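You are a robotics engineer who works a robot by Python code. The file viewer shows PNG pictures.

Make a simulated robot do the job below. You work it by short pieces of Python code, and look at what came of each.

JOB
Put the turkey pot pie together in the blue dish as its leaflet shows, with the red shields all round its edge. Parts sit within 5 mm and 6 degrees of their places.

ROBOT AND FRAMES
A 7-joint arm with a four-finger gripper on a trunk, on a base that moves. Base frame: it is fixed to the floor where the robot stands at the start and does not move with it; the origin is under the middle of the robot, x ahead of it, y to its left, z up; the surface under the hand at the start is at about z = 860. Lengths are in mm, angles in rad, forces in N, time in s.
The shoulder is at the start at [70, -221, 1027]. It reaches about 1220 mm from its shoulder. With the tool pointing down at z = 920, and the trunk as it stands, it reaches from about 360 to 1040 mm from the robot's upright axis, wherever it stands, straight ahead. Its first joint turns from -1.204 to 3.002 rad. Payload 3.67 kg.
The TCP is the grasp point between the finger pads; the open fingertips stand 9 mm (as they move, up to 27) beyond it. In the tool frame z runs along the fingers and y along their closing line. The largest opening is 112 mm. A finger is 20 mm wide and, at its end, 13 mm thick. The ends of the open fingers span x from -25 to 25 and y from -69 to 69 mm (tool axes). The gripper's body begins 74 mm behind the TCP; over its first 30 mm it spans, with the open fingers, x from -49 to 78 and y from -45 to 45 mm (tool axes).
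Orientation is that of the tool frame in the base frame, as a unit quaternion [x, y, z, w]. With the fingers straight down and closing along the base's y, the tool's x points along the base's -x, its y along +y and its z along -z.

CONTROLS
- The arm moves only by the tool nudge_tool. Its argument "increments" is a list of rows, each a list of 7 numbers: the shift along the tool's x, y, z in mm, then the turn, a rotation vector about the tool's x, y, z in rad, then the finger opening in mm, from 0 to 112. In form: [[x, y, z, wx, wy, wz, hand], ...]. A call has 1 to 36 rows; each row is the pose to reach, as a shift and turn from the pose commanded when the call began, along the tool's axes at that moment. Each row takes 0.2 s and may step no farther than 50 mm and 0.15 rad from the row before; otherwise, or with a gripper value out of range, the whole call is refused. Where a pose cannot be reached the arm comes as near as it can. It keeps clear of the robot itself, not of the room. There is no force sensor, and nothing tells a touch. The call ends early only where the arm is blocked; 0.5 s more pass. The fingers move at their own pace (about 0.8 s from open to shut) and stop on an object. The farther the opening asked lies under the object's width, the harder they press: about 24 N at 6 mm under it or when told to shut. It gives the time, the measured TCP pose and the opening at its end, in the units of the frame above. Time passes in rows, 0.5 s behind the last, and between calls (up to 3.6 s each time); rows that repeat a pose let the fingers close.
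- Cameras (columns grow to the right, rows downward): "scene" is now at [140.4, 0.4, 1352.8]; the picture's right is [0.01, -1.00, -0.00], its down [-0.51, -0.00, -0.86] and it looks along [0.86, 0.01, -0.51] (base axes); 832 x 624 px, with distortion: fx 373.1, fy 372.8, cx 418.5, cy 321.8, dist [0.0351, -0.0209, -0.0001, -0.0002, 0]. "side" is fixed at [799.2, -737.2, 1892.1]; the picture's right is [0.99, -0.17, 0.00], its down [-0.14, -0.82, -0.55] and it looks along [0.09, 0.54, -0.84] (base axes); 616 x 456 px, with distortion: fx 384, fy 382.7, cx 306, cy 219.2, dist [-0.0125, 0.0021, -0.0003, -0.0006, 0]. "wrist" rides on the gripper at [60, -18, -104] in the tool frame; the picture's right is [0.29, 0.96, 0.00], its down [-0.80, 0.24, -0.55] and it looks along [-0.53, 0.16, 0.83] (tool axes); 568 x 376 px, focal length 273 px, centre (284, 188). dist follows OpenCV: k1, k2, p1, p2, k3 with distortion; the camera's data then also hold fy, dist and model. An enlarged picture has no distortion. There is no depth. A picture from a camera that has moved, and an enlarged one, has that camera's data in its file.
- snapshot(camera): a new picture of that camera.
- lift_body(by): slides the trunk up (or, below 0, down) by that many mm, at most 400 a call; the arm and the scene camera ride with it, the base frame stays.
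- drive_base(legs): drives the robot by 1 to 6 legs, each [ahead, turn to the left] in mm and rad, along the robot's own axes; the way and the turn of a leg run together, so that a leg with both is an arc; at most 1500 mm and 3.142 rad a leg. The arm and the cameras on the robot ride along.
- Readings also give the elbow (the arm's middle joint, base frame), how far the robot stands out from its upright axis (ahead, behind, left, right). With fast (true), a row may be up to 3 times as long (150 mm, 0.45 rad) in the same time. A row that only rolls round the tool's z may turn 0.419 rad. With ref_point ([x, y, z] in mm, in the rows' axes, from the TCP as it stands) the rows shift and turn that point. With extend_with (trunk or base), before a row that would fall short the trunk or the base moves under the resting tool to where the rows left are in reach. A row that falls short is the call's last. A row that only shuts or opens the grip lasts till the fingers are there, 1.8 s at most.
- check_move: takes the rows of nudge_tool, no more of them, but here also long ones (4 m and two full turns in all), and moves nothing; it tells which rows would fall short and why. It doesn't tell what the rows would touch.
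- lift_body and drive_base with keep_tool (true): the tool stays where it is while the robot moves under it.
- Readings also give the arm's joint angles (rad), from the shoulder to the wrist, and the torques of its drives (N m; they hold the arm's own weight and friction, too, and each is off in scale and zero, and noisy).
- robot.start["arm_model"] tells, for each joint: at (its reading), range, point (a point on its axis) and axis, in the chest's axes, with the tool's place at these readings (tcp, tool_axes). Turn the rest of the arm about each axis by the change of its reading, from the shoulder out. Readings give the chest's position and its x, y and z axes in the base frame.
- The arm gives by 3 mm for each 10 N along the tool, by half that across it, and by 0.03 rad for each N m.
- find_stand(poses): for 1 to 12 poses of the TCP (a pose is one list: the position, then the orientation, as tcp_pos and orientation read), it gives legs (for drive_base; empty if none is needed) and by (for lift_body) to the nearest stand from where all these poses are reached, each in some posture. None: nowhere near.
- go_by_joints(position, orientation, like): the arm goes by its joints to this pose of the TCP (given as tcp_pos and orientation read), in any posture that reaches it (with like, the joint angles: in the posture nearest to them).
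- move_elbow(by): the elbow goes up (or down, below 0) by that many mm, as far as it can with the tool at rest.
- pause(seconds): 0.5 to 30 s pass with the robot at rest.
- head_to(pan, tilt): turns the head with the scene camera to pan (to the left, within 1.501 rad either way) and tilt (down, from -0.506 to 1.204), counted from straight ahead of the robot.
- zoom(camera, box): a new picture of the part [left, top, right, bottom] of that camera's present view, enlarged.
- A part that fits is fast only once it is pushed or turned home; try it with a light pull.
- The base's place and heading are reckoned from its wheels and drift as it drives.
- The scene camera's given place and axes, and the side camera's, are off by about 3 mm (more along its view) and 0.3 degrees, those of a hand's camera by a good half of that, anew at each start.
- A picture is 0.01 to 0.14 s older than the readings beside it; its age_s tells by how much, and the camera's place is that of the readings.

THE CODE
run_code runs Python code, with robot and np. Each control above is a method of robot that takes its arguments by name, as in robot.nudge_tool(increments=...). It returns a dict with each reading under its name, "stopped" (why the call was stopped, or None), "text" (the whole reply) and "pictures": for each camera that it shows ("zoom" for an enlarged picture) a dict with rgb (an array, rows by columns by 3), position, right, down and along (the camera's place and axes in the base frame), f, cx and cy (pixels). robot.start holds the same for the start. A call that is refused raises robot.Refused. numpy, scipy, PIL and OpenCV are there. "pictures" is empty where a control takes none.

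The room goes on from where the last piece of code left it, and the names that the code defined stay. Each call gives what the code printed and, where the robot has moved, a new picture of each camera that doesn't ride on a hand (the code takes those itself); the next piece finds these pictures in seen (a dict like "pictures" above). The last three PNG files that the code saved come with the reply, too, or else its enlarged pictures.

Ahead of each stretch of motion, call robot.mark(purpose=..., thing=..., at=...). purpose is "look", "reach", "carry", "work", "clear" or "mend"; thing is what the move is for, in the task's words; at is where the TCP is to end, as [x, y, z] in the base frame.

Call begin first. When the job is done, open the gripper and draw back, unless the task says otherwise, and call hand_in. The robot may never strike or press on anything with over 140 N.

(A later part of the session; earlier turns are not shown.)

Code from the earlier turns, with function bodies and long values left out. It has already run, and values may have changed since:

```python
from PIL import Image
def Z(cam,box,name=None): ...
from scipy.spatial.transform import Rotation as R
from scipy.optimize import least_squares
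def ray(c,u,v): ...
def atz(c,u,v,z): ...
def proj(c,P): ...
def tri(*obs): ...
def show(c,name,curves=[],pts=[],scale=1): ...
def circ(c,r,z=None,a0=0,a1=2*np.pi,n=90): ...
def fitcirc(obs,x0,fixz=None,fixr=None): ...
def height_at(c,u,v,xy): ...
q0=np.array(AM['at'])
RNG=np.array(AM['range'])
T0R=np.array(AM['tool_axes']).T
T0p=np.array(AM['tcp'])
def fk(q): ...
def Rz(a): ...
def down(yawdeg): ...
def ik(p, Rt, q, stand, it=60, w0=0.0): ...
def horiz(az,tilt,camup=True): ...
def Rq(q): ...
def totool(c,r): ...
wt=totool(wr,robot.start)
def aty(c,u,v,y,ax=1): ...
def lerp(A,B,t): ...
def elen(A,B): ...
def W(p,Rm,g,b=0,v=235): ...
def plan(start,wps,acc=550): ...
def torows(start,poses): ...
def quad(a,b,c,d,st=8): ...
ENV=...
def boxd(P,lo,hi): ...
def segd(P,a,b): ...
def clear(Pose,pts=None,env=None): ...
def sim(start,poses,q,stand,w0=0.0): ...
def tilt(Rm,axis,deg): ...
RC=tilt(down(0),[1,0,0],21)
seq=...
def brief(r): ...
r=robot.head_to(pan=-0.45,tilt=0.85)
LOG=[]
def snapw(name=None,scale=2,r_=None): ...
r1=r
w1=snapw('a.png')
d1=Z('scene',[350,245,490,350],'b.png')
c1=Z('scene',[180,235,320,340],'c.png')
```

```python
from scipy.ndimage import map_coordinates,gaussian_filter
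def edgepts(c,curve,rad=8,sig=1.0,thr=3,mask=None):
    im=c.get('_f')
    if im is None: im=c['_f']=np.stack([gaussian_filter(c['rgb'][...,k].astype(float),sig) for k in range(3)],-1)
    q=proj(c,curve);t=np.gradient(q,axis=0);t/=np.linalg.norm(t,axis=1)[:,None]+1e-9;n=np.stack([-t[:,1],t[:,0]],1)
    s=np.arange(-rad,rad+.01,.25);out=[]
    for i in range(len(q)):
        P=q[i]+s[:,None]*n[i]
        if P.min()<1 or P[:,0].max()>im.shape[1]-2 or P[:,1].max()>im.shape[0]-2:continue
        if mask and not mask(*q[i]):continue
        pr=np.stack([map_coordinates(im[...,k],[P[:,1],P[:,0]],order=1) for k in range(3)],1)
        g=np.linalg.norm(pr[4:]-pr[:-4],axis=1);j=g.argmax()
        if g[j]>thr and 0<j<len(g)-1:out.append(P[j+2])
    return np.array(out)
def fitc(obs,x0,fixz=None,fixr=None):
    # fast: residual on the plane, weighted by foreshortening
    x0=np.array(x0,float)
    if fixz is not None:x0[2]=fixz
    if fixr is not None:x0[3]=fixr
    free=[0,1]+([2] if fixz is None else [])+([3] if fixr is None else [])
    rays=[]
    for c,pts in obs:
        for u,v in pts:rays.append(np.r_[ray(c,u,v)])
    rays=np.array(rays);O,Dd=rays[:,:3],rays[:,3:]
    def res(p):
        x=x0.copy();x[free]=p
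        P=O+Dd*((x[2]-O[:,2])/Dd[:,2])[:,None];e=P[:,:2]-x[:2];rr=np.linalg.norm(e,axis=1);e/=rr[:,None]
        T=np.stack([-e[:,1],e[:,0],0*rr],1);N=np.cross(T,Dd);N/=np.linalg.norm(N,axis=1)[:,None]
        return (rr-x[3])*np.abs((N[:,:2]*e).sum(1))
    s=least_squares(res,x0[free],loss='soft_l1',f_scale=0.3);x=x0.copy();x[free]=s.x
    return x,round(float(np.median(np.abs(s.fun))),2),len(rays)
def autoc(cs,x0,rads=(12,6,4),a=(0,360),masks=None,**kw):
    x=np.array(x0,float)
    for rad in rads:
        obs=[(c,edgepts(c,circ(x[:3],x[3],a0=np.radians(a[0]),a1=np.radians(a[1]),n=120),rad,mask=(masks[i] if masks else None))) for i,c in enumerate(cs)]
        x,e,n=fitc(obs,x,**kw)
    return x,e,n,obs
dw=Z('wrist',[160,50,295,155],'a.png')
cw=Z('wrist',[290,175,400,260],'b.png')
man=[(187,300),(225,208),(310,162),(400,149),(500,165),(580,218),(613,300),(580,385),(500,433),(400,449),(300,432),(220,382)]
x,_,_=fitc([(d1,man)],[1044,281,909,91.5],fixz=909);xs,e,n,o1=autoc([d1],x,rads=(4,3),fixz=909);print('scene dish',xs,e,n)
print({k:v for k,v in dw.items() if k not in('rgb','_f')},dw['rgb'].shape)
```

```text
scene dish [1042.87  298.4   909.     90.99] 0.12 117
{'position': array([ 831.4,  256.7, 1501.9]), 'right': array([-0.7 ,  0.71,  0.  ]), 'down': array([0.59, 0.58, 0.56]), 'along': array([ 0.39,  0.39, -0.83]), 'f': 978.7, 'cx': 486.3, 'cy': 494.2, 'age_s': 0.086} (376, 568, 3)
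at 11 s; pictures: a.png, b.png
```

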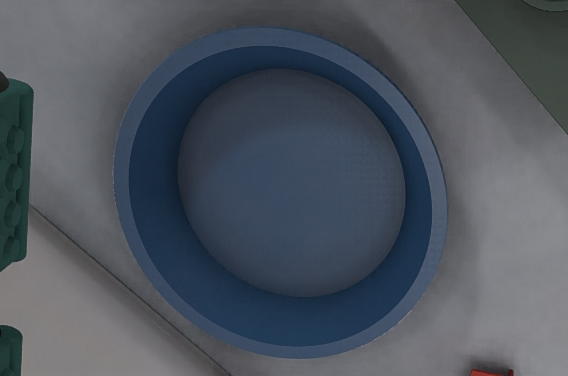

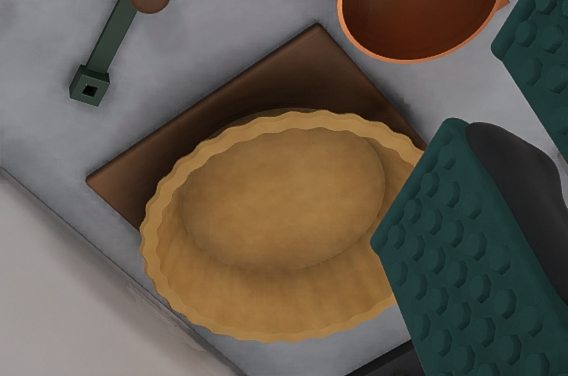

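```python
man=[(128,180),(160,85),(250,46),(340,65),(410,140),(432,220),(400,305),(300,346),(200,315),(145,250)]
x,_,_=fitc([(dw,man)],[1044,281,909,91.5],fixz=909);xw,e,n,o2=autoc([dw],x,rads=(4,3),fixz=909);print('wrist dish',xw,e,n)
print('both',fitc(o1+o2,xw))
man=[(178,170),(205,100),(280,69),(360,100),(405,190),(380,265),(305,297),(215,255)]
print('floor',fitc([(dw,man)],[1044,281,863,75],fixz=863))
crw=[(140,240),(160,185),(215,135),(290,111),(370,120),(420,150),(385,308),(320,338),(240,337),(175,308)]
crs=[(128,305),(150,245),(225,180),(320,135),(420,117),(510,132),(580,170),(601,230),(570,300),(500,362),(410,403),(320,420),(230,413),(160,378)]
print('crust',fitc([(cw,crw),(c1,crs)],[1080,755,918,98]),fitc([(cw,crw)],[1080,755,918,98],fixz=918),fitc([(c1,crs)],[1080,755,918,98],fixz=918))
crsi=[(151,300),(175,240),(240,185),(330,143),(420,130),(500,142),(560,180),(575,235),(545,300),(480,350),(400,386),(320,400),(230,390),(172,355)]
print('crust inner',fitc([(c1,crsi)],[1080,755,918,88],fixz=918))
fl=[(237,350),(265,290),(340,242),(430,223),(510,236),(550,275)]
print('crust floor',fitc([(c1,fl)],[1080,755,872,70],fixz=872))
print('board',tri((cw,88,180),(c1,672,212)),'crank hole',tri((cw,90,90),(c1,756,286)))
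a1=Z('scene',[235,330,455,455],'a.png')
l1=Z('scene',[465,280,585,385],'b.png')
aw=Z('wrist',[230,0,480,130],'c.png')
```

```text
wrist dish [1051.53  299.36  909.     91.54] 0.11 120
both (array([1056.34,  299.88,  895.87,   93.35]), 0.34, 237)
floor (array([1053.98,  300.5 ,  863.  ,   73.38]), 0.14, 8)
crust (array([1083.6 ,  760.72,  908.18,   98.86]), 0.78, 24) (array([1079.54,  754.31,  918.  ,   97.63]), 0.31, 10) (array([1072.68,  752.29,  918.  ,   97.57]), 0.26, 14)
crust inner (array([1073.91,  753.36,  918.  ,   87.47]), 0.35, 14)
crust floor (array([1080.92,  758.89,  872.  ,   68.78]), 0.3, 6)
board (array([1167.53,  658.57,  867.1 ]), [2.0, 2.0]) crank hole (array([1114.8 ,  604.81,  869.05]), [1.4, 1.4])
at 11 s; pictures: a.png, b.png, c.png
```

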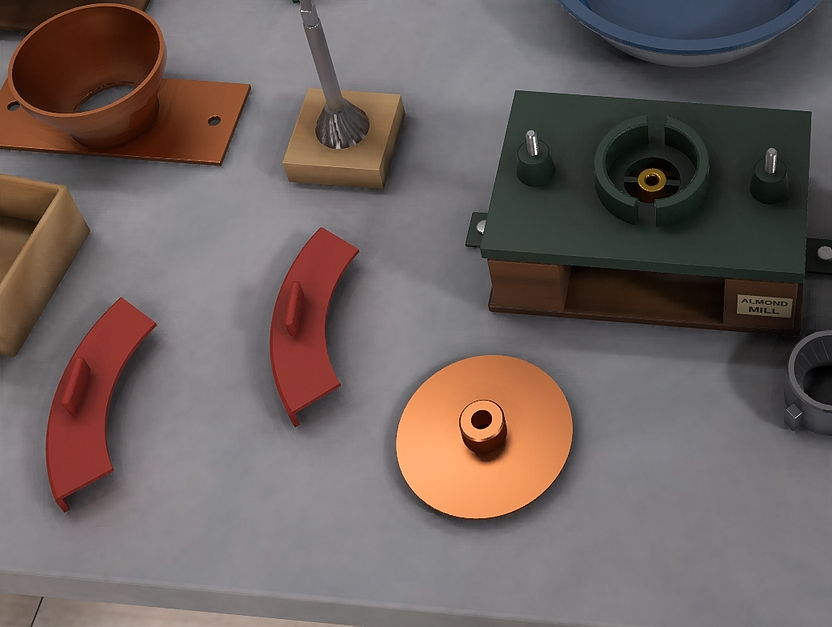

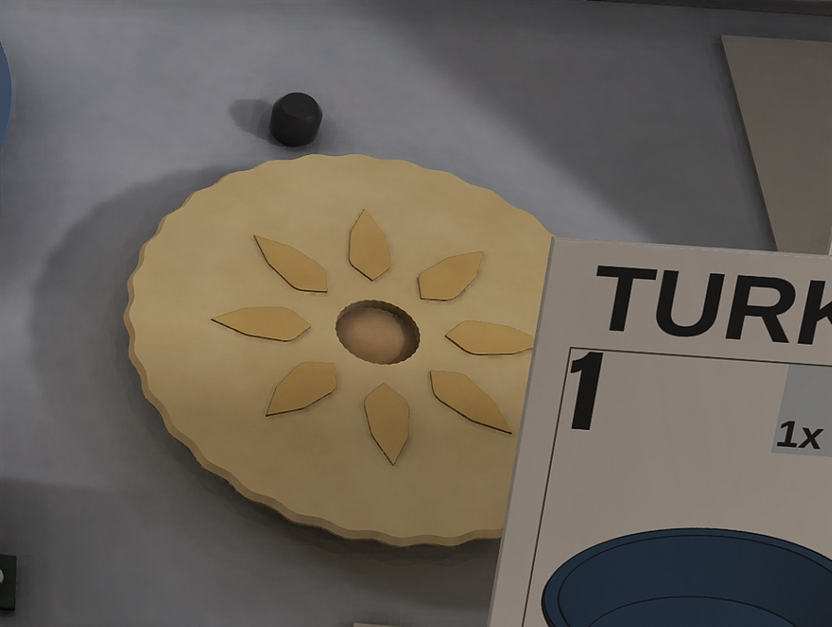

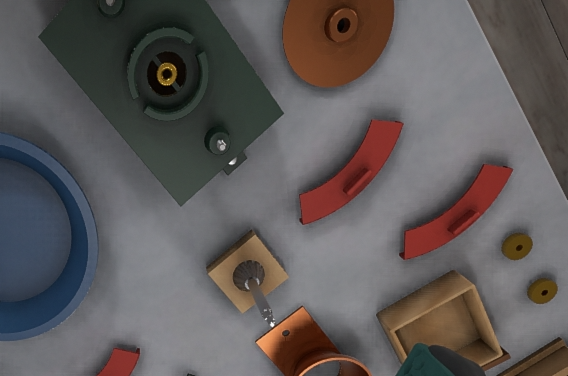

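```python
ENV0=dict(ENV);ENV={k:v+np.array([2,19,0]) for k,v in ENV0.items()}
ST=dict(r=r1,g=112.0);HIST=[]
def cur():
    r=ST['r'];return (np.array(r['tcp_pos'],float),Rq(r['orientation']),ST['g'])
def stand():
    r=ST['r'];c=r['chest position'];a=r['chest axes'][0];return (c[0],c[1],np.arctan2(a[1],a[0]),c[2])
def dry(wps,acc=550,w0=0.0):
    st=cur();ps=plan(st,wps,acc);q,info=sim(st,ps,ST['r']['joint angles'],stand(),w0);print(q,info)
    print(robot.check_move(increments=torows(st,ps)[:36])['text'])
def after(r,tgt=None):
    ST['r']=r;HIST.append(r);p,Rm,_=cur()
    s=f"t={r['clock']} stop={r['stopped']} tcp={p} gap={r['finger_gap']} q={r['joint angles']} elbow={r['elbow']} chestz={r['chest position'][2]}"
    if tgt is not None:s+=f" err={p-tgt[0]} rot={np.degrees(R.from_matrix(Rm@tgt[1].T).as_rotvec())}"
    print(s)
def go(wps,purpose,thing,acc=550,tail=[]):
    st=cur();ps=plan(st,wps,acc)
    for g in tail:ps.append((ps[-1][0],ps[-1][1],g))
    assert len(ps)<=36,len(ps)
    robot.mark(purpose=purpose,thing=thing,at=[round(float(x),1) for x in ps[-1][0]])
    r=robot.nudge_tool(increments=torows(st,ps));ST['g']=ps[-1][2];after(r,ps[-1]);return r
def grip(g,purpose,thing):
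    robot.mark(purpose=purpose,thing=thing,at=[round(float(x),1) for x in cur()[0]])
    r=robot.nudge_tool(increments=[[0,0,0,0,0,0,g]]);ST['g']=g;after(r);return r
RC=tilt(down(0),[1,0,0],21)
wp=[W([1060,570,1130],tilt(down(3),[1,0,0],18),60,120),W([1080,627,1010],RC,50)]
dry(wp)
go(wp,'reach','crust')
w2=snapw('a.png')
```

```text
[ 2.05  0.25  0.56  1.37 -0.48 -0.63  0.87] {'n': 14, 'err': np.float64(0.0), 'clear': (57, 'wall', 'wrist', 13), 'margin': array([0.03, 0.65, 2.01, 0.57, 2.25, 0.71, 2.13]), 'dq': np.float64(0.08), 'elbow': array([ 868.,  205., 1480.])}
every row is in reach
t=14.0 stop=None tcp=[1079.5  629.2 1009.4] gap=49.9 q=[2.014, 0.288, 0.634, 1.363, -0.609, -0.66, 0.949] elbow=[877.3, 185.1, 1463.4] chestz=1274.1 err=[-0.5  2.2 -0.6] rot=[ 0.2   0.13 -0.09]
at 14 s; pictures: scene, side, a.png
```

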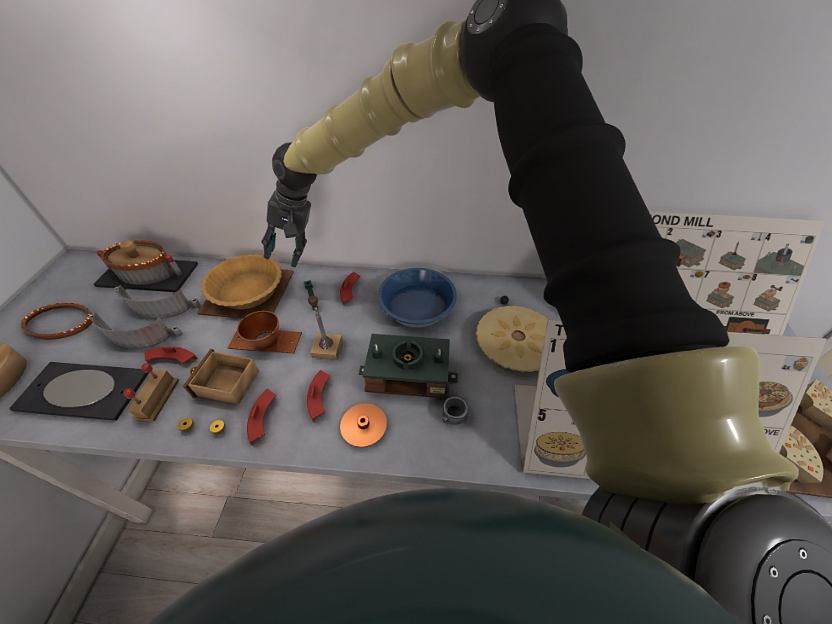

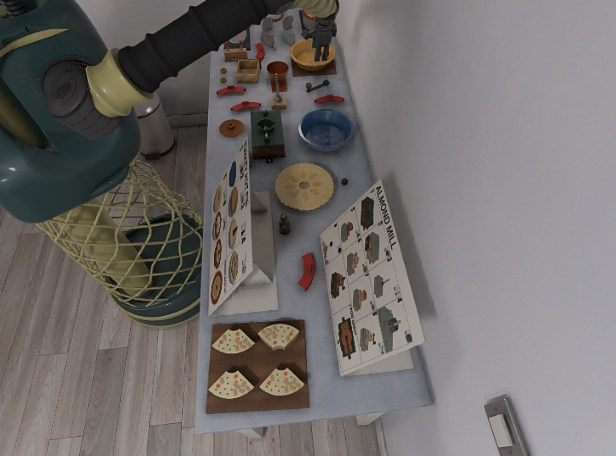

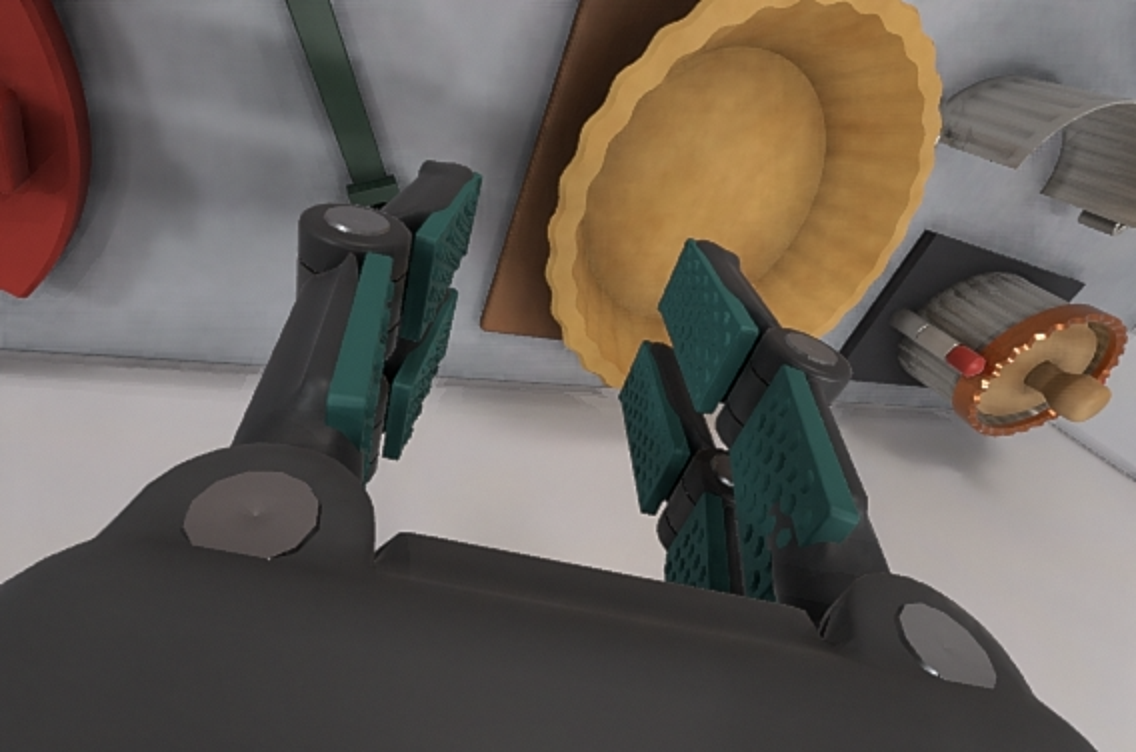

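```python
cw2=Z('wrist',[240,0,500,200],'a.png')
f2a=Z('wrist',[180,70,290,240],'b.png')
f2b=Z('wrist',[290,105,400,270],'c.png')
print(cw2['rgb'].shape,f2a['rgb'].shape,f2b['rgb'].shape)
for n,c in(('a',cw2),('b',f2a),('c',f2b)):show(c,n+'.png',scale=2)
```

```text
(376, 568, 3) (376, 568, 3) (376, 568, 3)
at 14 s; pictures: a.png, b.png, c.png
```

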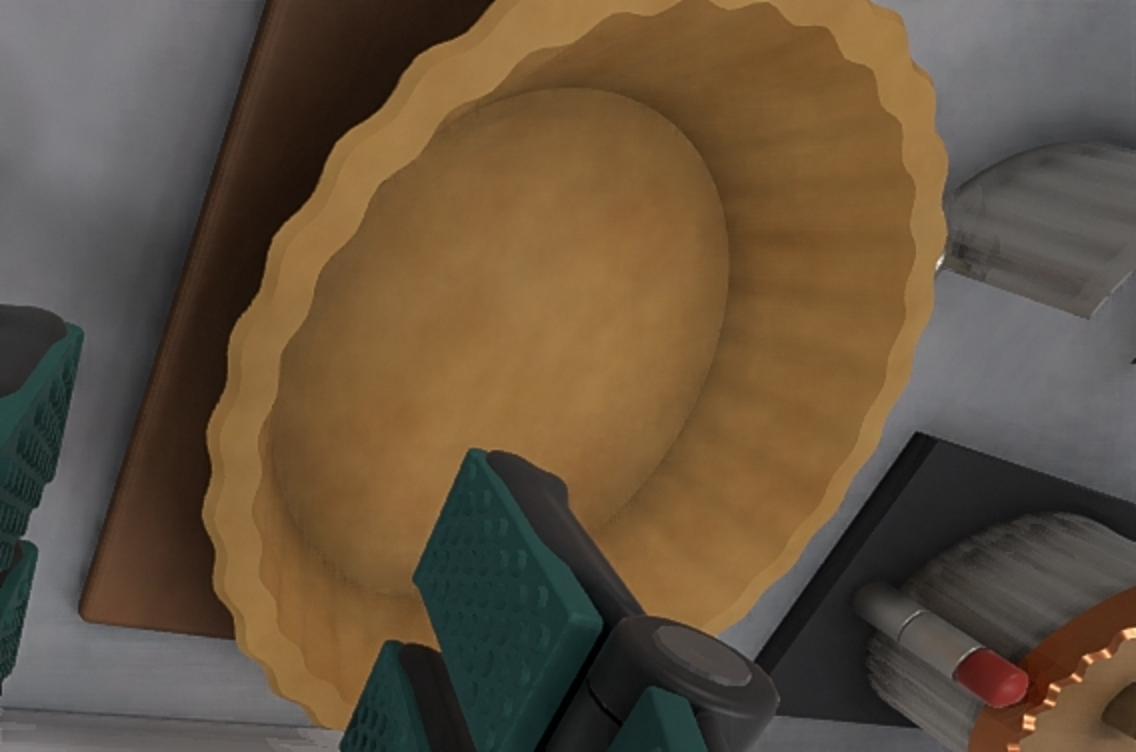

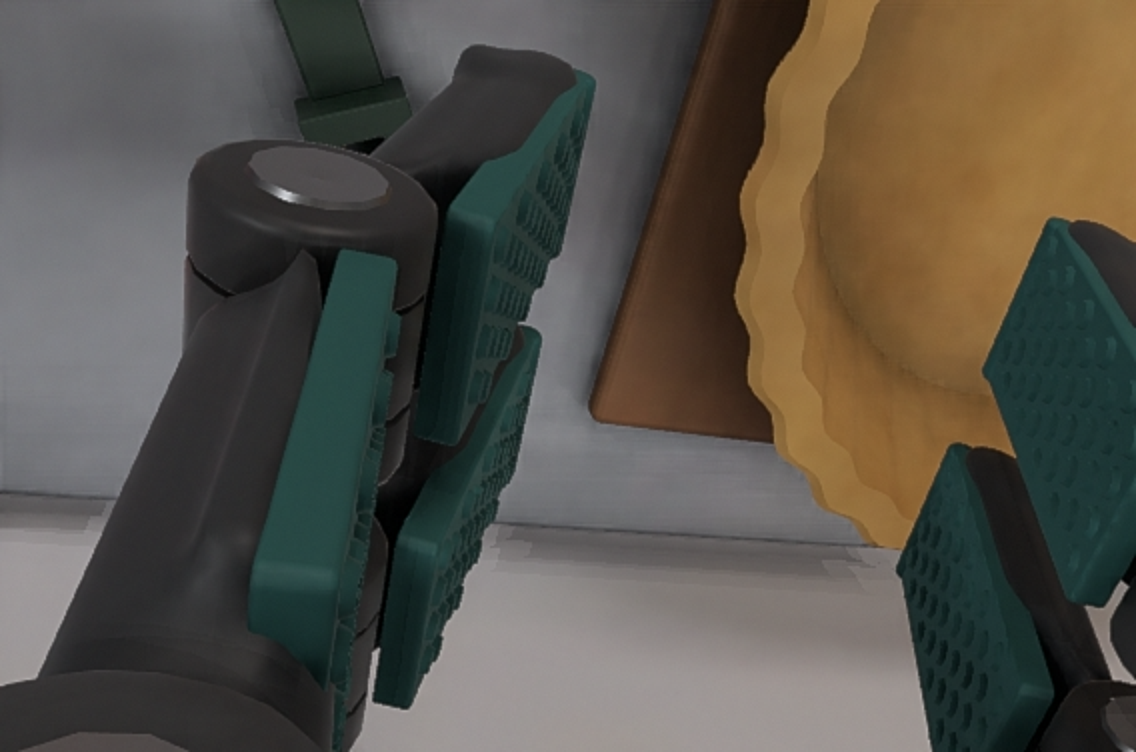

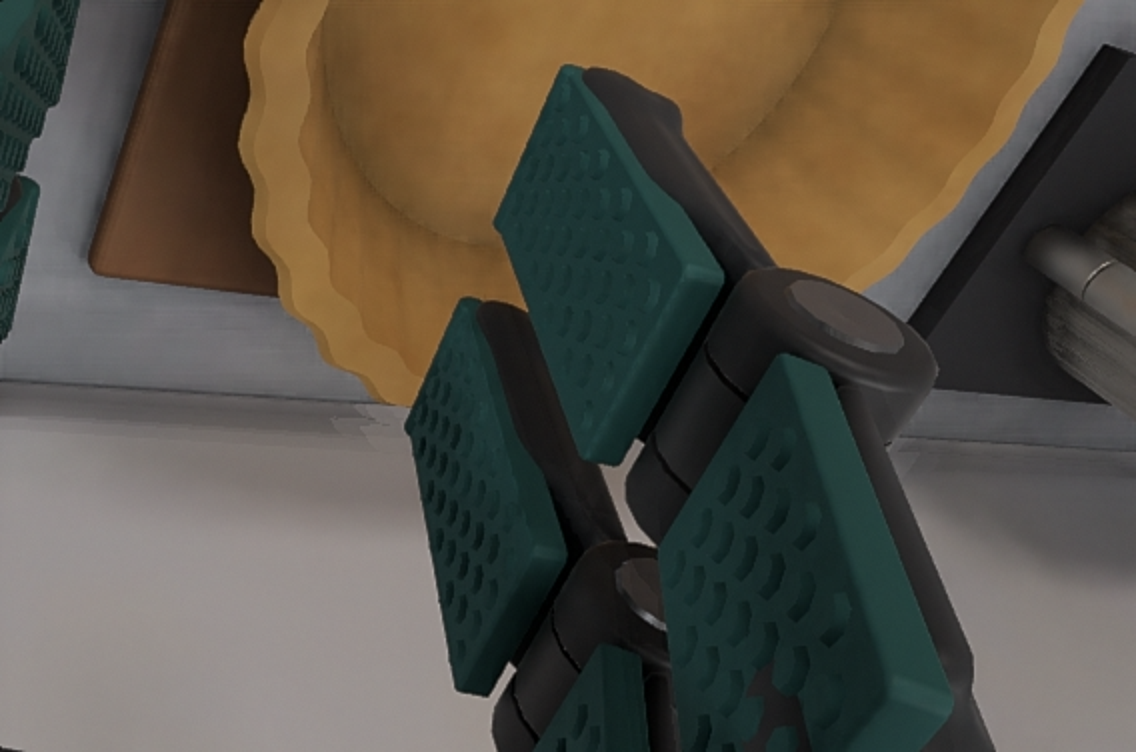

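```python
def h(p,s=2):return ((p[0]+.5)/s-.5,(p[1]+.5)/s-.5)
MR=np.stack([wt['right'],wt['down'],wt['along']],1);Mp=np.array([60,-18,-104.])
def toolcam(c):
    c=dict(c);c.pop('_f',None);c['position']=Mp.copy();c['right'],c['down'],c['along']=MR.T;return c
fo=[]
for (sy,sx,px) in [(-1,2,(596,80)),(-1,1,(559,256)),(-1,-1,(542,336)),(-1,-2,(516,468)),(1,2,(1047,221)),(1,1,(984,371)),(1,-1,(948,446)),(1,-2,(897,571))]:
    fo.append((toolcam(f2a),sy,sx,49.9,1,h(px)))
for (sy,sx,px) in [(1,2,(823,306)),(1,1,(785,372)),(1,-1,(758,409)),(1,-2,(731,460)),(-1,2,(314,150)),(-1,1,(312,240)),(-1,-1,(307,287)),(-1,-2,(305,352))]:
    fo.append((toolcam(w1),sy,sx,112,0,h(px)))
def adj(c,dp,dr):
    c=dict(c);c['position']=c['position']+dp;Q=R.from_rotvec(dr).as_matrix()
    for k in('right','down','along'):c[k]=Q@c[k]
    return c
def res(x):
    out=[]
    for c,sy,sx,g,i,px in fo:
        P=[np.sign(sx)*(15+(1 if abs(sx)==2 else -1)*x[9]),sy*(g/2+x[8]),x[6+i]]
        out+=list((proj(adj(c,x[:3],x[3:6]),P)[0]-px)/c['f']*273/0.5)
    return np.r_[out,x[:3]/2,x[3:6]/0.003,(x[6]-8.5)/1,(x[8]-.5)/1]
s=least_squares(res,[0,0,0,0,0,0,9,25,0.5,10]);print(s.x,np.degrees(s.x[3:6]),s.fun.round(1))
CAL=dict(dp=s.x[:3].copy(),dr=s.x[3:6].copy())
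def toolpose(c):
    Rm=np.stack([c['right'],c['down'],c['along']],1)@MR.T;return np.array(c['position'])-Rm@Mp,Rm
def cal(c):
    p,Rm=toolpose(c);return adj(c,Rm@CAL['dp'],Rm@CAL['dr'])
print(toolpose(w2)[0],cur()[0])
inn=[h(p) for p in [(590,30),(520,62),(445,118),(385,180),(335,255),(300,330),(273,400),(258,480),(258,570),(275,630),(320,680),(905,150),(916,240),(905,320),(880,400),(835,480),(790,545),(740,595),(870,70),(815,25)]]
flo=[h(p) for p in [(560,88),(640,100),(700,155),(728,250),(718,340),(680,430),(630,500),(272,440),(300,540),(360,590)]]
print('inner',fitc([(cal(cw2),inn)],[1080,755,915,87.5],fixr=87.5),fitc([(cal(cw2),inn)],[1080,755,915,87.5],fixz=915))
print('floor',fitc([(cal(cw2),flo)],[1080,755,872,69],fixr=69))
print('board',tri((cal(cw),88,180),(cal(cw2),*h((84,612)))))
out2=[h(p) for p in [(470,30),(410,80),(340,155),(280,245),(240,330),(220,420),(215,510),(228,590),(250,650),(900,20),(935,100),(947,180),(935,280),(912,370),(875,450),(825,525),(770,585)]]
print('outer',fitc([(cal(cw2),out2),(cal(cw),crw)],[1080,755,915,98]))
```

```text
[ 0.14  2.56 -0.34  0.01 -0.   -0.01  8.58 25.16  0.44  9.38] [ 0.33 -0.01 -0.43] [-0.2  1.5  0.4 -3.1 -0.4  0.6 -1.4  0.5 -0.1  1.3 -0.9 -0.2 -0.3  1.4 -0.8 -1.7  2.1 -0.2 -1.3 -0.3  3.7 -2.2 -2.1 -0.9  0.9  0.5 -1.4 -0.1  1.3
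 -0.5 -0.1  3.   0.1  1.3 -0.2  1.9 -0.  -2.5  0.1 -0.1]
[1080.73  628.34 1008.78] [1079.5  629.2 1009.4]
inner (array([1075.45,  760.03,  914.06,   87.5 ]), 0.36, 20) (array([1075.17,  759.1 ,  915.  ,   87.05]), 0.36, 20)
floor (array([1076.67,  760.79,  872.42,   69.  ]), 0.17, 10)
board (array([1168.41,  666.58,  858.48]), [1.4, 1.4])
outer (array([1077.52,  762.82,  909.72,   99.16]), 0.7, 27)
at 14 s; pictures: none, as the robot has not moved
```

```python
go([W([1076,664.5,925],RC,36,v=120)],'reach','crust',tail=[0,0])
w3=snapw('a.png')
z3=Z('scene',[180,215,330,335],'b.png')
```

```text
t=16.0 stop=None tcp=[1075.6  664.3  925.5] gap=16.3 q=[1.887, 0.213, 0.632, 1.269, -0.621, -0.6, 0.951] elbow=[885.6, 234.2, 1404.0] chestz=1272.7 err=[-0.4 -0.2  0.5] rot=[-0.02 -0.27  0.18]
at 16 s; pictures: scene, side, a.png, b.png
```

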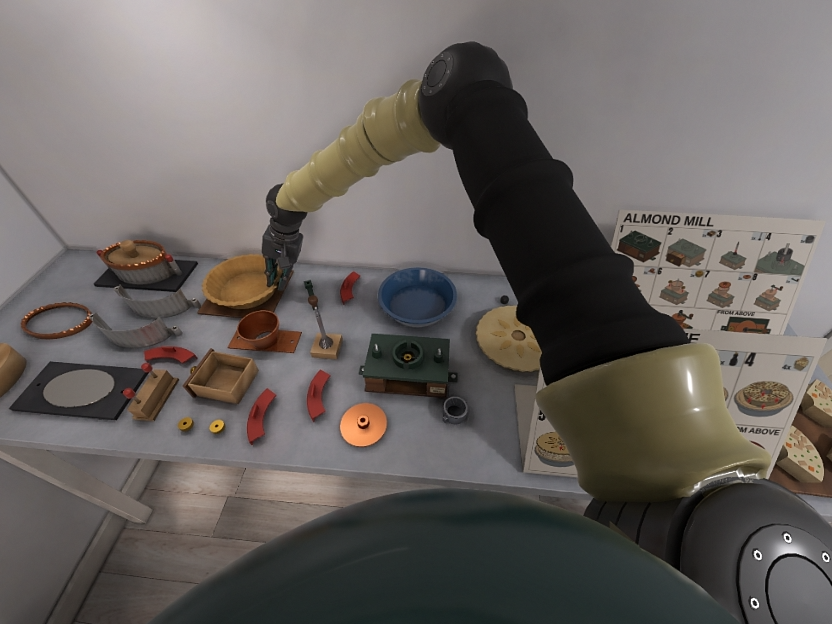

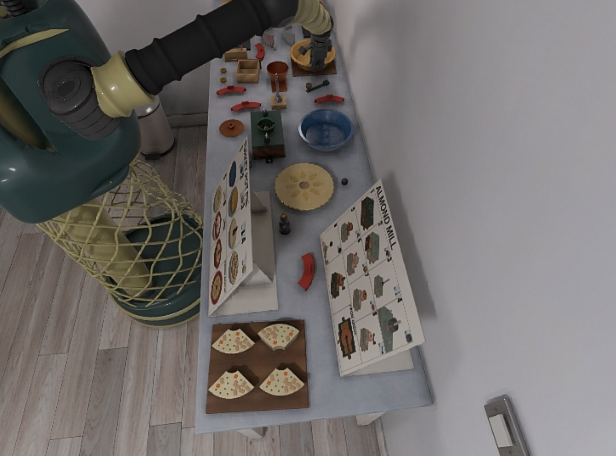

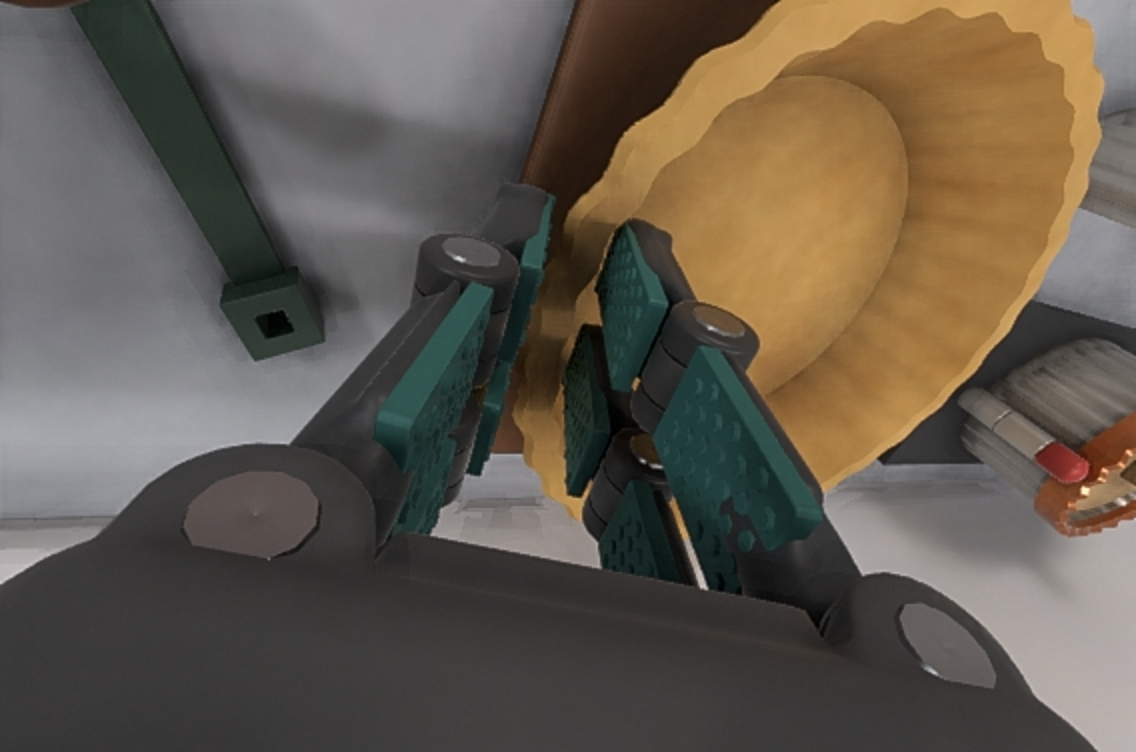

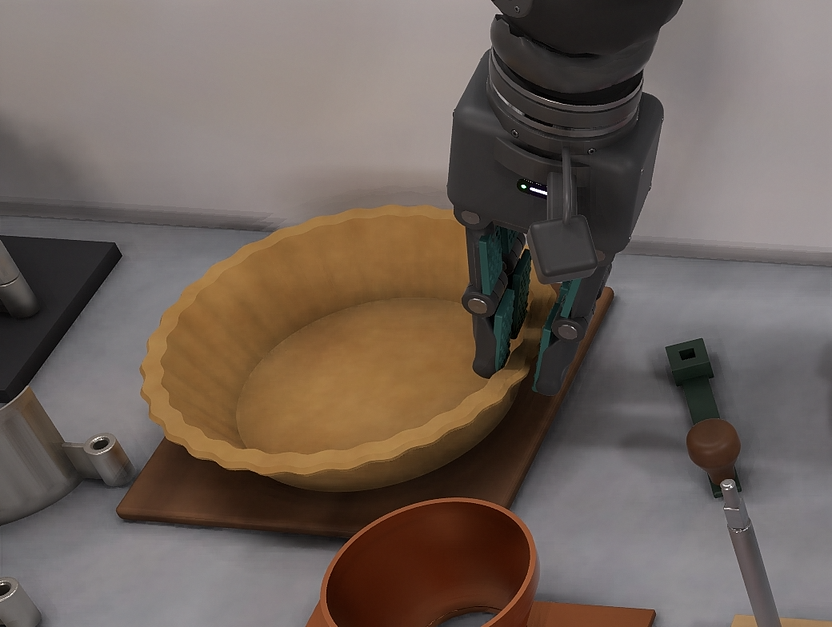

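```python
go([W([1076,664.5,1005],RC,0,v=100)],'carry','crust',acc=300)
w4=snapw('a.png')
z4=Z('scene',[165,190,315,310],'b.png')
```

```text
t=17.6 stop=None tcp=[1077.1  663.  1005.9] gap=12.1 q=[1.983, 0.234, 0.654, 1.297, -0.604, -0.691, 0.967] elbow=[874.7, 218.3, 1453.5] chestz=1272.8 err=[ 1.1 -1.5  0.9] rot=[-0.49  0.34  0.06]
at 18 s; pictures: scene, side, a.png, b.png
```

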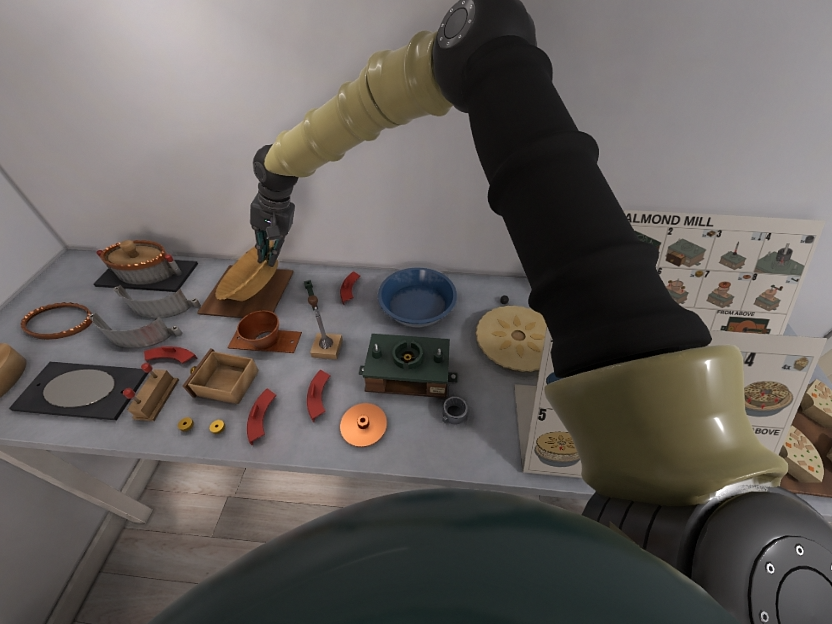

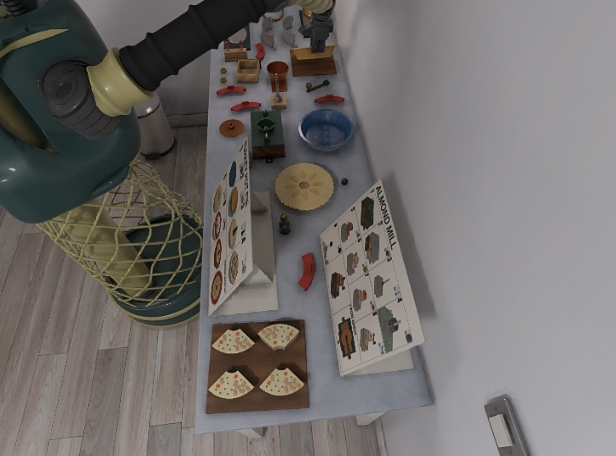

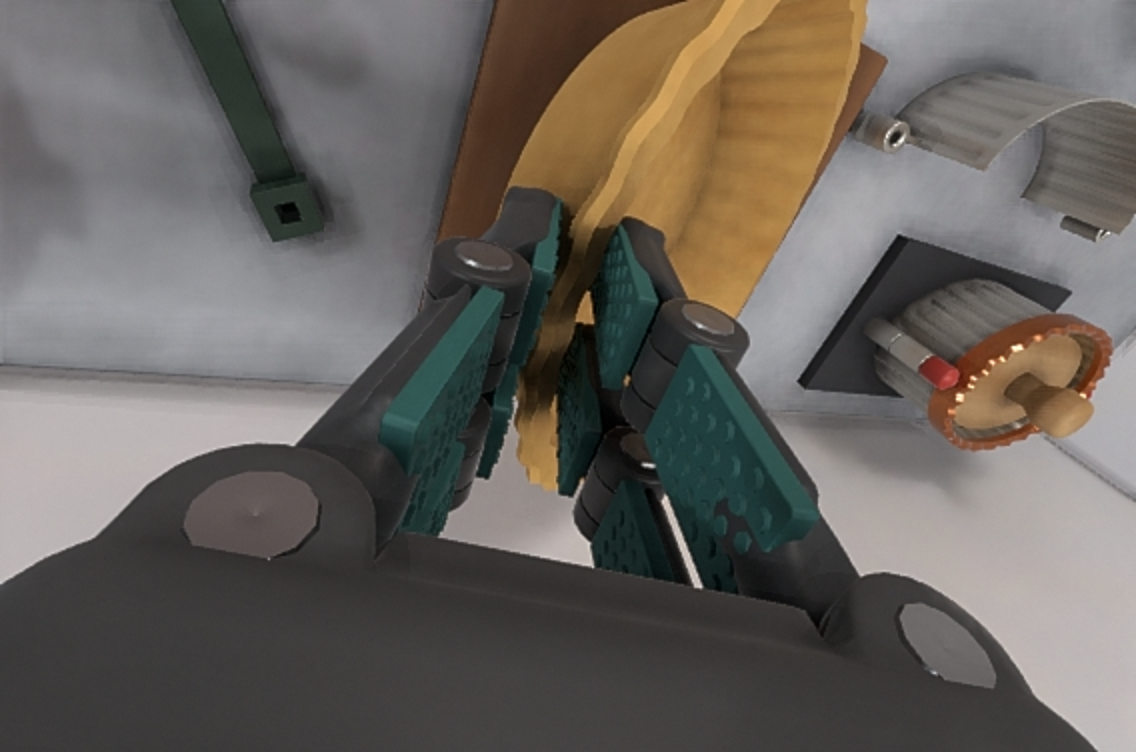

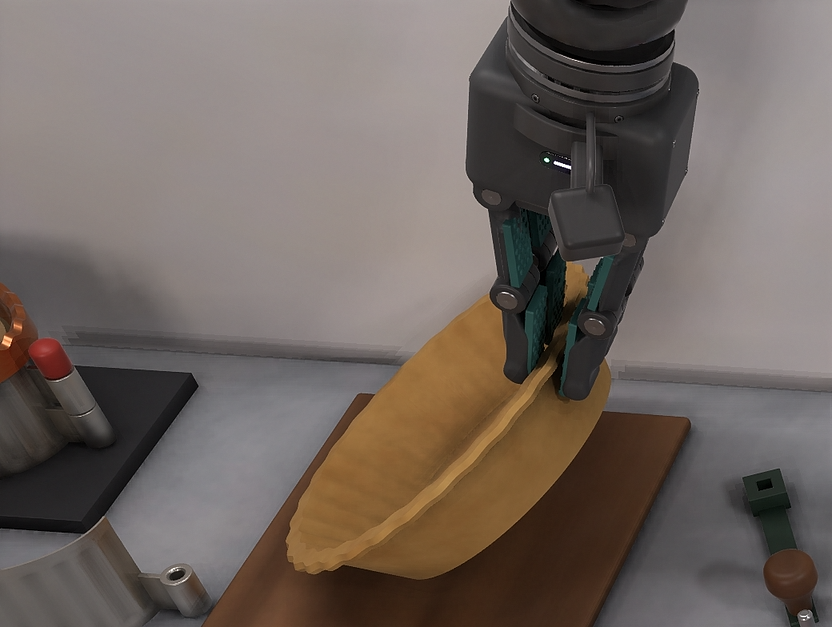

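```python
z5=Z('scene',[235,225,305,280],'a.png')
z6=Z('wrist',[230,80,370,260]);show(z6,'b.png',scale=2)
z7=Z('side',[280,15,350,85],'c.png')
def circ3(c,n,r,h_=0,N=120):
    n=np.array(n,float)/np.linalg.norm(n);a=np.cross(n,[1,0,0]);a/=np.linalg.norm(a);b=np.cross(n,a);t=np.linspace(0,2*np.pi,N)
    return np.array(c)+n*h_+r*(np.cos(t)[:,None]*a+np.sin(t)[:,None]*b)
def fit3(obs,x0):
    # obs: (cam, pts, radius, height along normal); x=(centre, tilt x, tilt y)
    def res(x):
        n=R.from_rotvec([x[3],x[4],0]).apply([0,0,1]);out=[]
        for c,pts,r,hh in obs:
            C=circ3(x[:3],n,r,hh,1500)
            for u,v in pts:
                o,d=ray(c,u,v);out.append(np.linalg.norm(np.cross(C-o,d),axis=1).min())
        return np.array(out)
    s=least_squares(res,x0,diff_step=1e-4,x_scale=[1,1,1,.01,.01]);return s.x,np.degrees(s.x[3:]),np.abs(s.fun).mean()
o=[(cal(w4),[h(p) for p in [(865,20),(850,85),(822,160),(790,235),(750,305),(745,5),(700,65),(660,110),(625,160),(590,220)]],98,0),(cal(w4),[h(p) for p in [(680,5),(620,30),(570,75),(535,125),(510,185)]],72,-47)]
print(fit3(o,[1076,745,945,-0.55,0.01]))
```

```text
(array([1076.76,  750.39,  938.89,   -0.56,   -0.  ]), array([-31.93,  -0.08]), np.float64(0.8343034059815895))
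at 18 s; pictures: a.png, b.png, c.png
```

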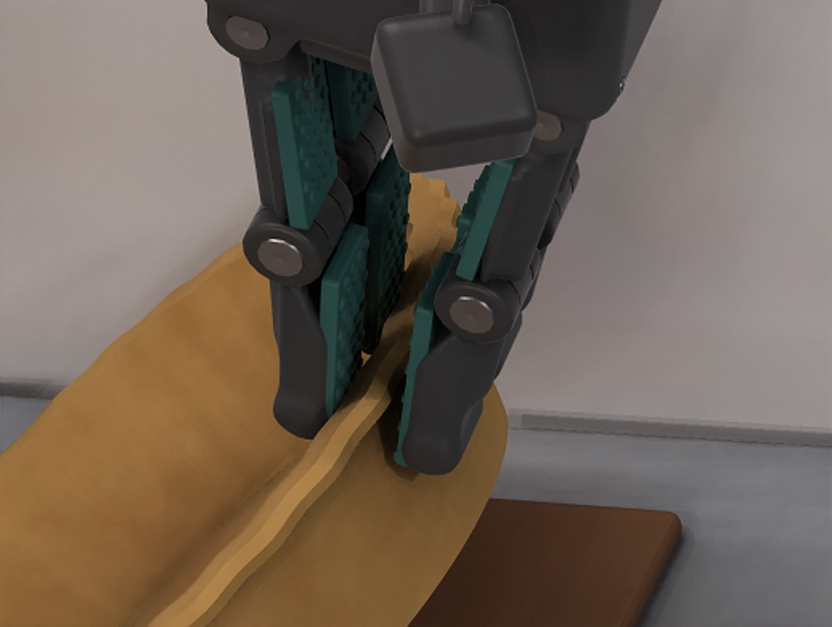

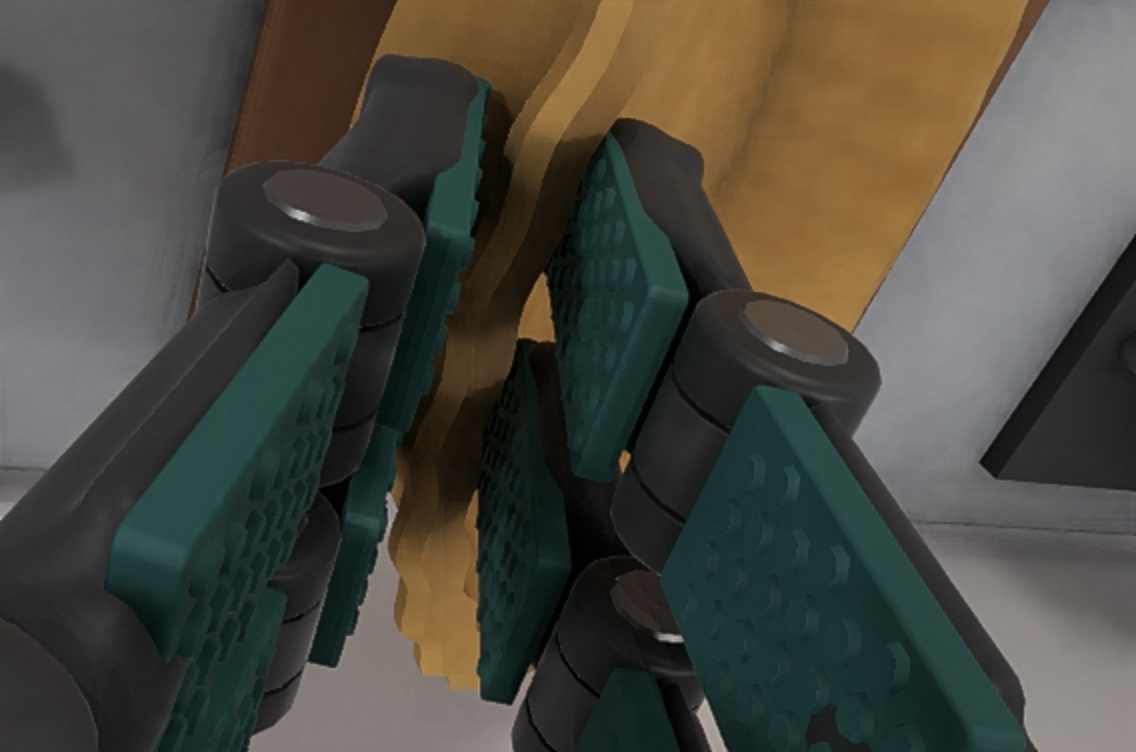

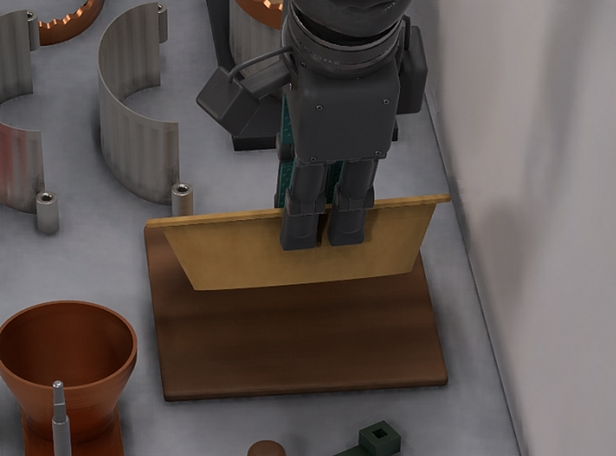

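```python
def RX(d):return tilt(down(0),[1,0,0],d)
go([W([1076.5,645,972.5],RX(29),0,20,v=90),W([1076.5,639,928.5],RX(38),0,v=70)],'mend','crust',acc=300,tail=[0,32])
w5=snapw('a.png')
z5=Z('scene',[180,215,330,335],'b.png')
```

```text
t=19.9 stop=None tcp=[1075.1  637.3  927.1] gap=32.4 q=[1.819, 0.429, 0.777, 1.414, -0.602, -0.363, 0.777] elbow=[919.3, 132.1, 1368.7] chestz=1272.9 err=[-1.4 -1.7 -1.4] rot=[ 0.43 -0.18 -0.18]
at 20 s; pictures: scene, side, a.png, b.png
```

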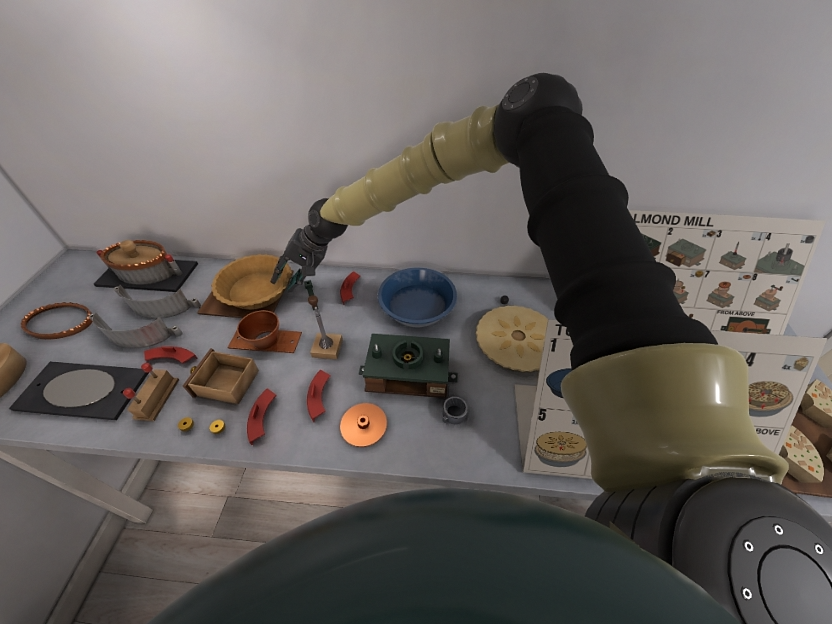

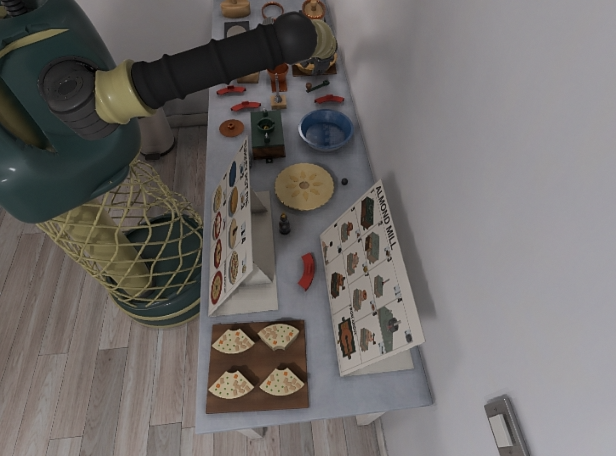

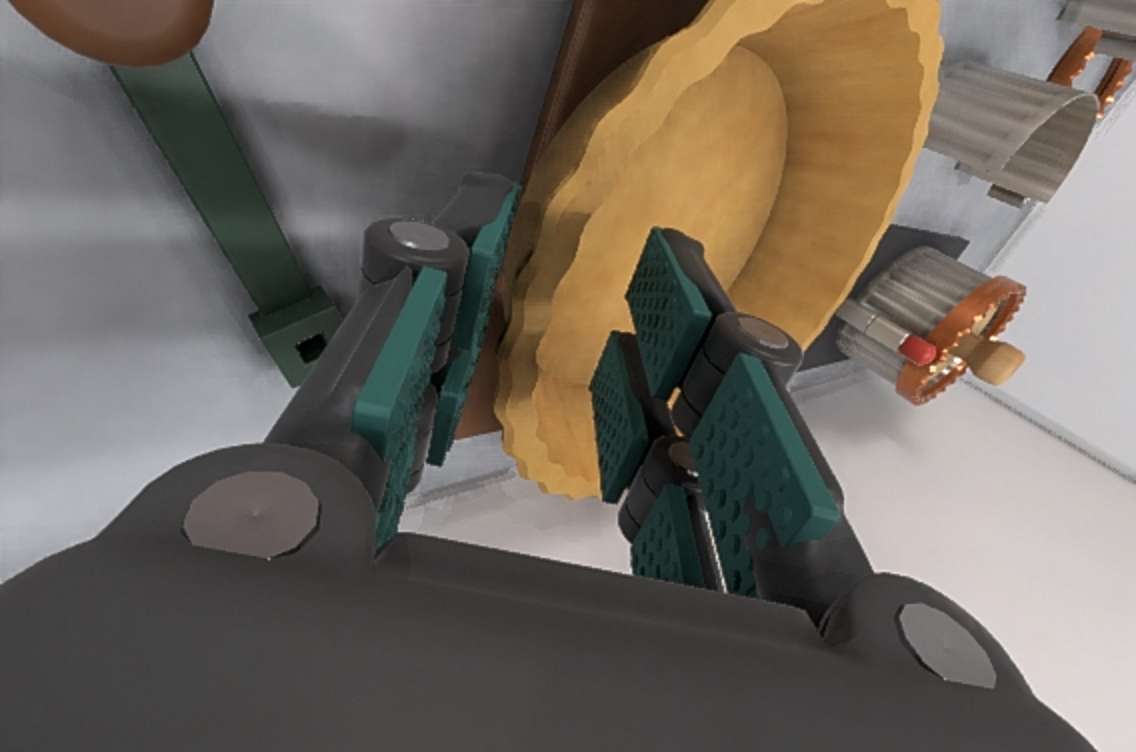

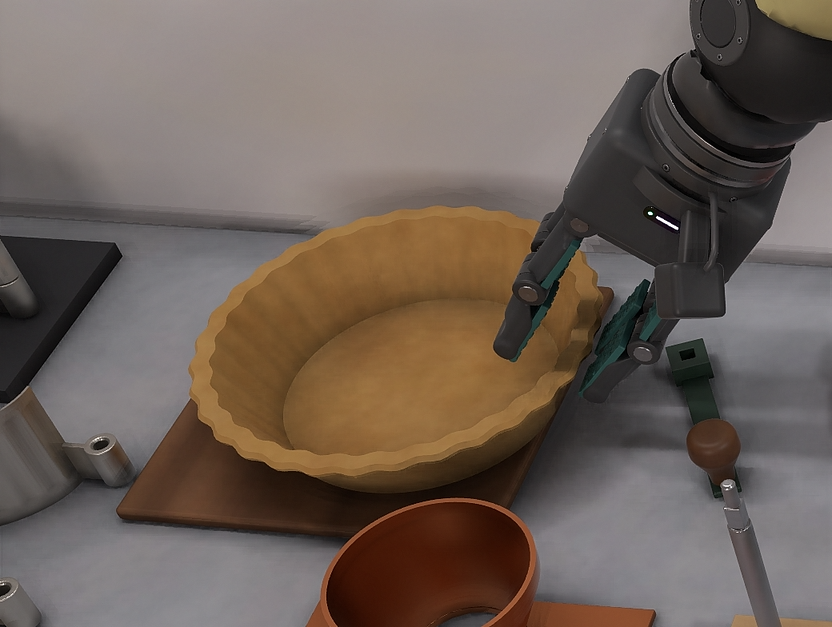

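```python
inn=[h(p) for p in [(780,18),(720,60),(668,115),(620,180),(580,240),(555,300),(540,370),(540,430),(570,472),(915,30),(922,90),(905,160),(880,225),(845,285),(820,325)]]
flo=[h(p) for p in [(745,45),(775,75),(787,130),(778,190),(755,245)]]
print('inner',fitc([(cal(w5),inn)],[1076,740,914.5,87.5],fixr=87.5),fitc([(cal(w5),inn)],[1076,740,914.5,87.5],fixz=914.5,fixr=87.5))
print('floor',fitc([(cal(w5),flo)],[1076,740,872,69],fixr=69,fixz=872))
# shift seen by the scene camera, before and after
o3=[(141,375),(165,320),(230,255),(320,216),(400,205),(170,445),(230,468),(310,472),(400,450),(470,412)]
o5=[(190,375),(212,320),(275,255),(360,216),(440,206),(218,445),(275,468),(350,472),(440,450),(510,412)]
print(fitc([(z3,o3)],[1076,740,914.5,98],fixz=914.5,fixr=98),fitc([(z5,o5)],[1076,740,914.5,98],fixz=914.5,fixr=98))
print('crank hole',tri((cal(w3),*h((275,323))),(cal(w4),*h((288,211))),(cal(w5),*h((312,347))),(cal(cw),90,90)))
print('board corner',tri((cal(cw),88,180),(cal(cw2),*h((84,612)))), atz(cal(cw2),*h((84,612)),865))
print([r['joint torques'] for r in HIST])
```

```text
inner (array([1076.5 ,  736.25,  912.47,   87.5 ]), 0.38, 15) (array([1076.07,  734.31,  914.5 ,   87.5 ]), 0.76, 15)
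floor (array([1076.56,  735.38,  872.  ,   69.  ]), 0.16, 5)
(array([1075.41,  754.85,  914.5 ,   98.  ]), 0.7, 10) (array([1076.75,  731.77,  914.5 ,   98.  ]), 1.41, 10)
crank hole (array([1109.83,  605.94,  870.94]), [0.8, 1.7, 0.9, 2.0])
board corner (array([1168.41,  666.58,  858.48]), [1.4, 1.4]) [1162.87  663.55  865.  ]
[[64.61, -0.53, 8.42, -11.87, 0.23, 0.41, 0.02], [65.94, 1.06, 7.81, -11.02, 0.19, 0.33, 0.01], [66.68, 0.75, 9.2, -12.68, 0.42, 0.63, -0.01], [64.18, -1.34, 10.46, -7.63, 0.4, 0.61, 0.05]]
at 20 s; pictures: none, as the robot has not moved
```

```python
go([W([1076.3,647,908],RX(37),28,v=80)],'mend','crust',acc=300,tail=[0,0])
w6=snapw()
go([W([1076.3,647,948],RX(37),0,v=80)],'carry','crust',acc=300)
w7=snapw('a.png')
z7=Z('scene',[180,205,330,325],'b.png')
show(w6,'c.png',scale=2)
```

```text
t=21.5 stop=None tcp=[1077.   649.2  909.6] gap=13.5 q=[1.791, 0.398, 0.773, 1.37, -0.597, -0.377, 0.771] elbow=[917.1, 148.2, 1354.2] chestz=1272.9 err=[0.7 2.2 1.6] rot=[ 0.09 -0.18  0.18]
t=22.8 stop=None tcp=[1078.2  646.6  947.3] gap=13.1 q=[1.855, 0.403, 0.761, 1.401, -0.597, -0.405, 0.808] elbow=[909.2, 145.3, 1385.8] chestz=1272.3 err=[ 1.9 -0.4 -0.7] rot=[-0.38  0.04 -0.11]
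at 23 s; pictures: scene, side, a.png, b.png, c.png
```

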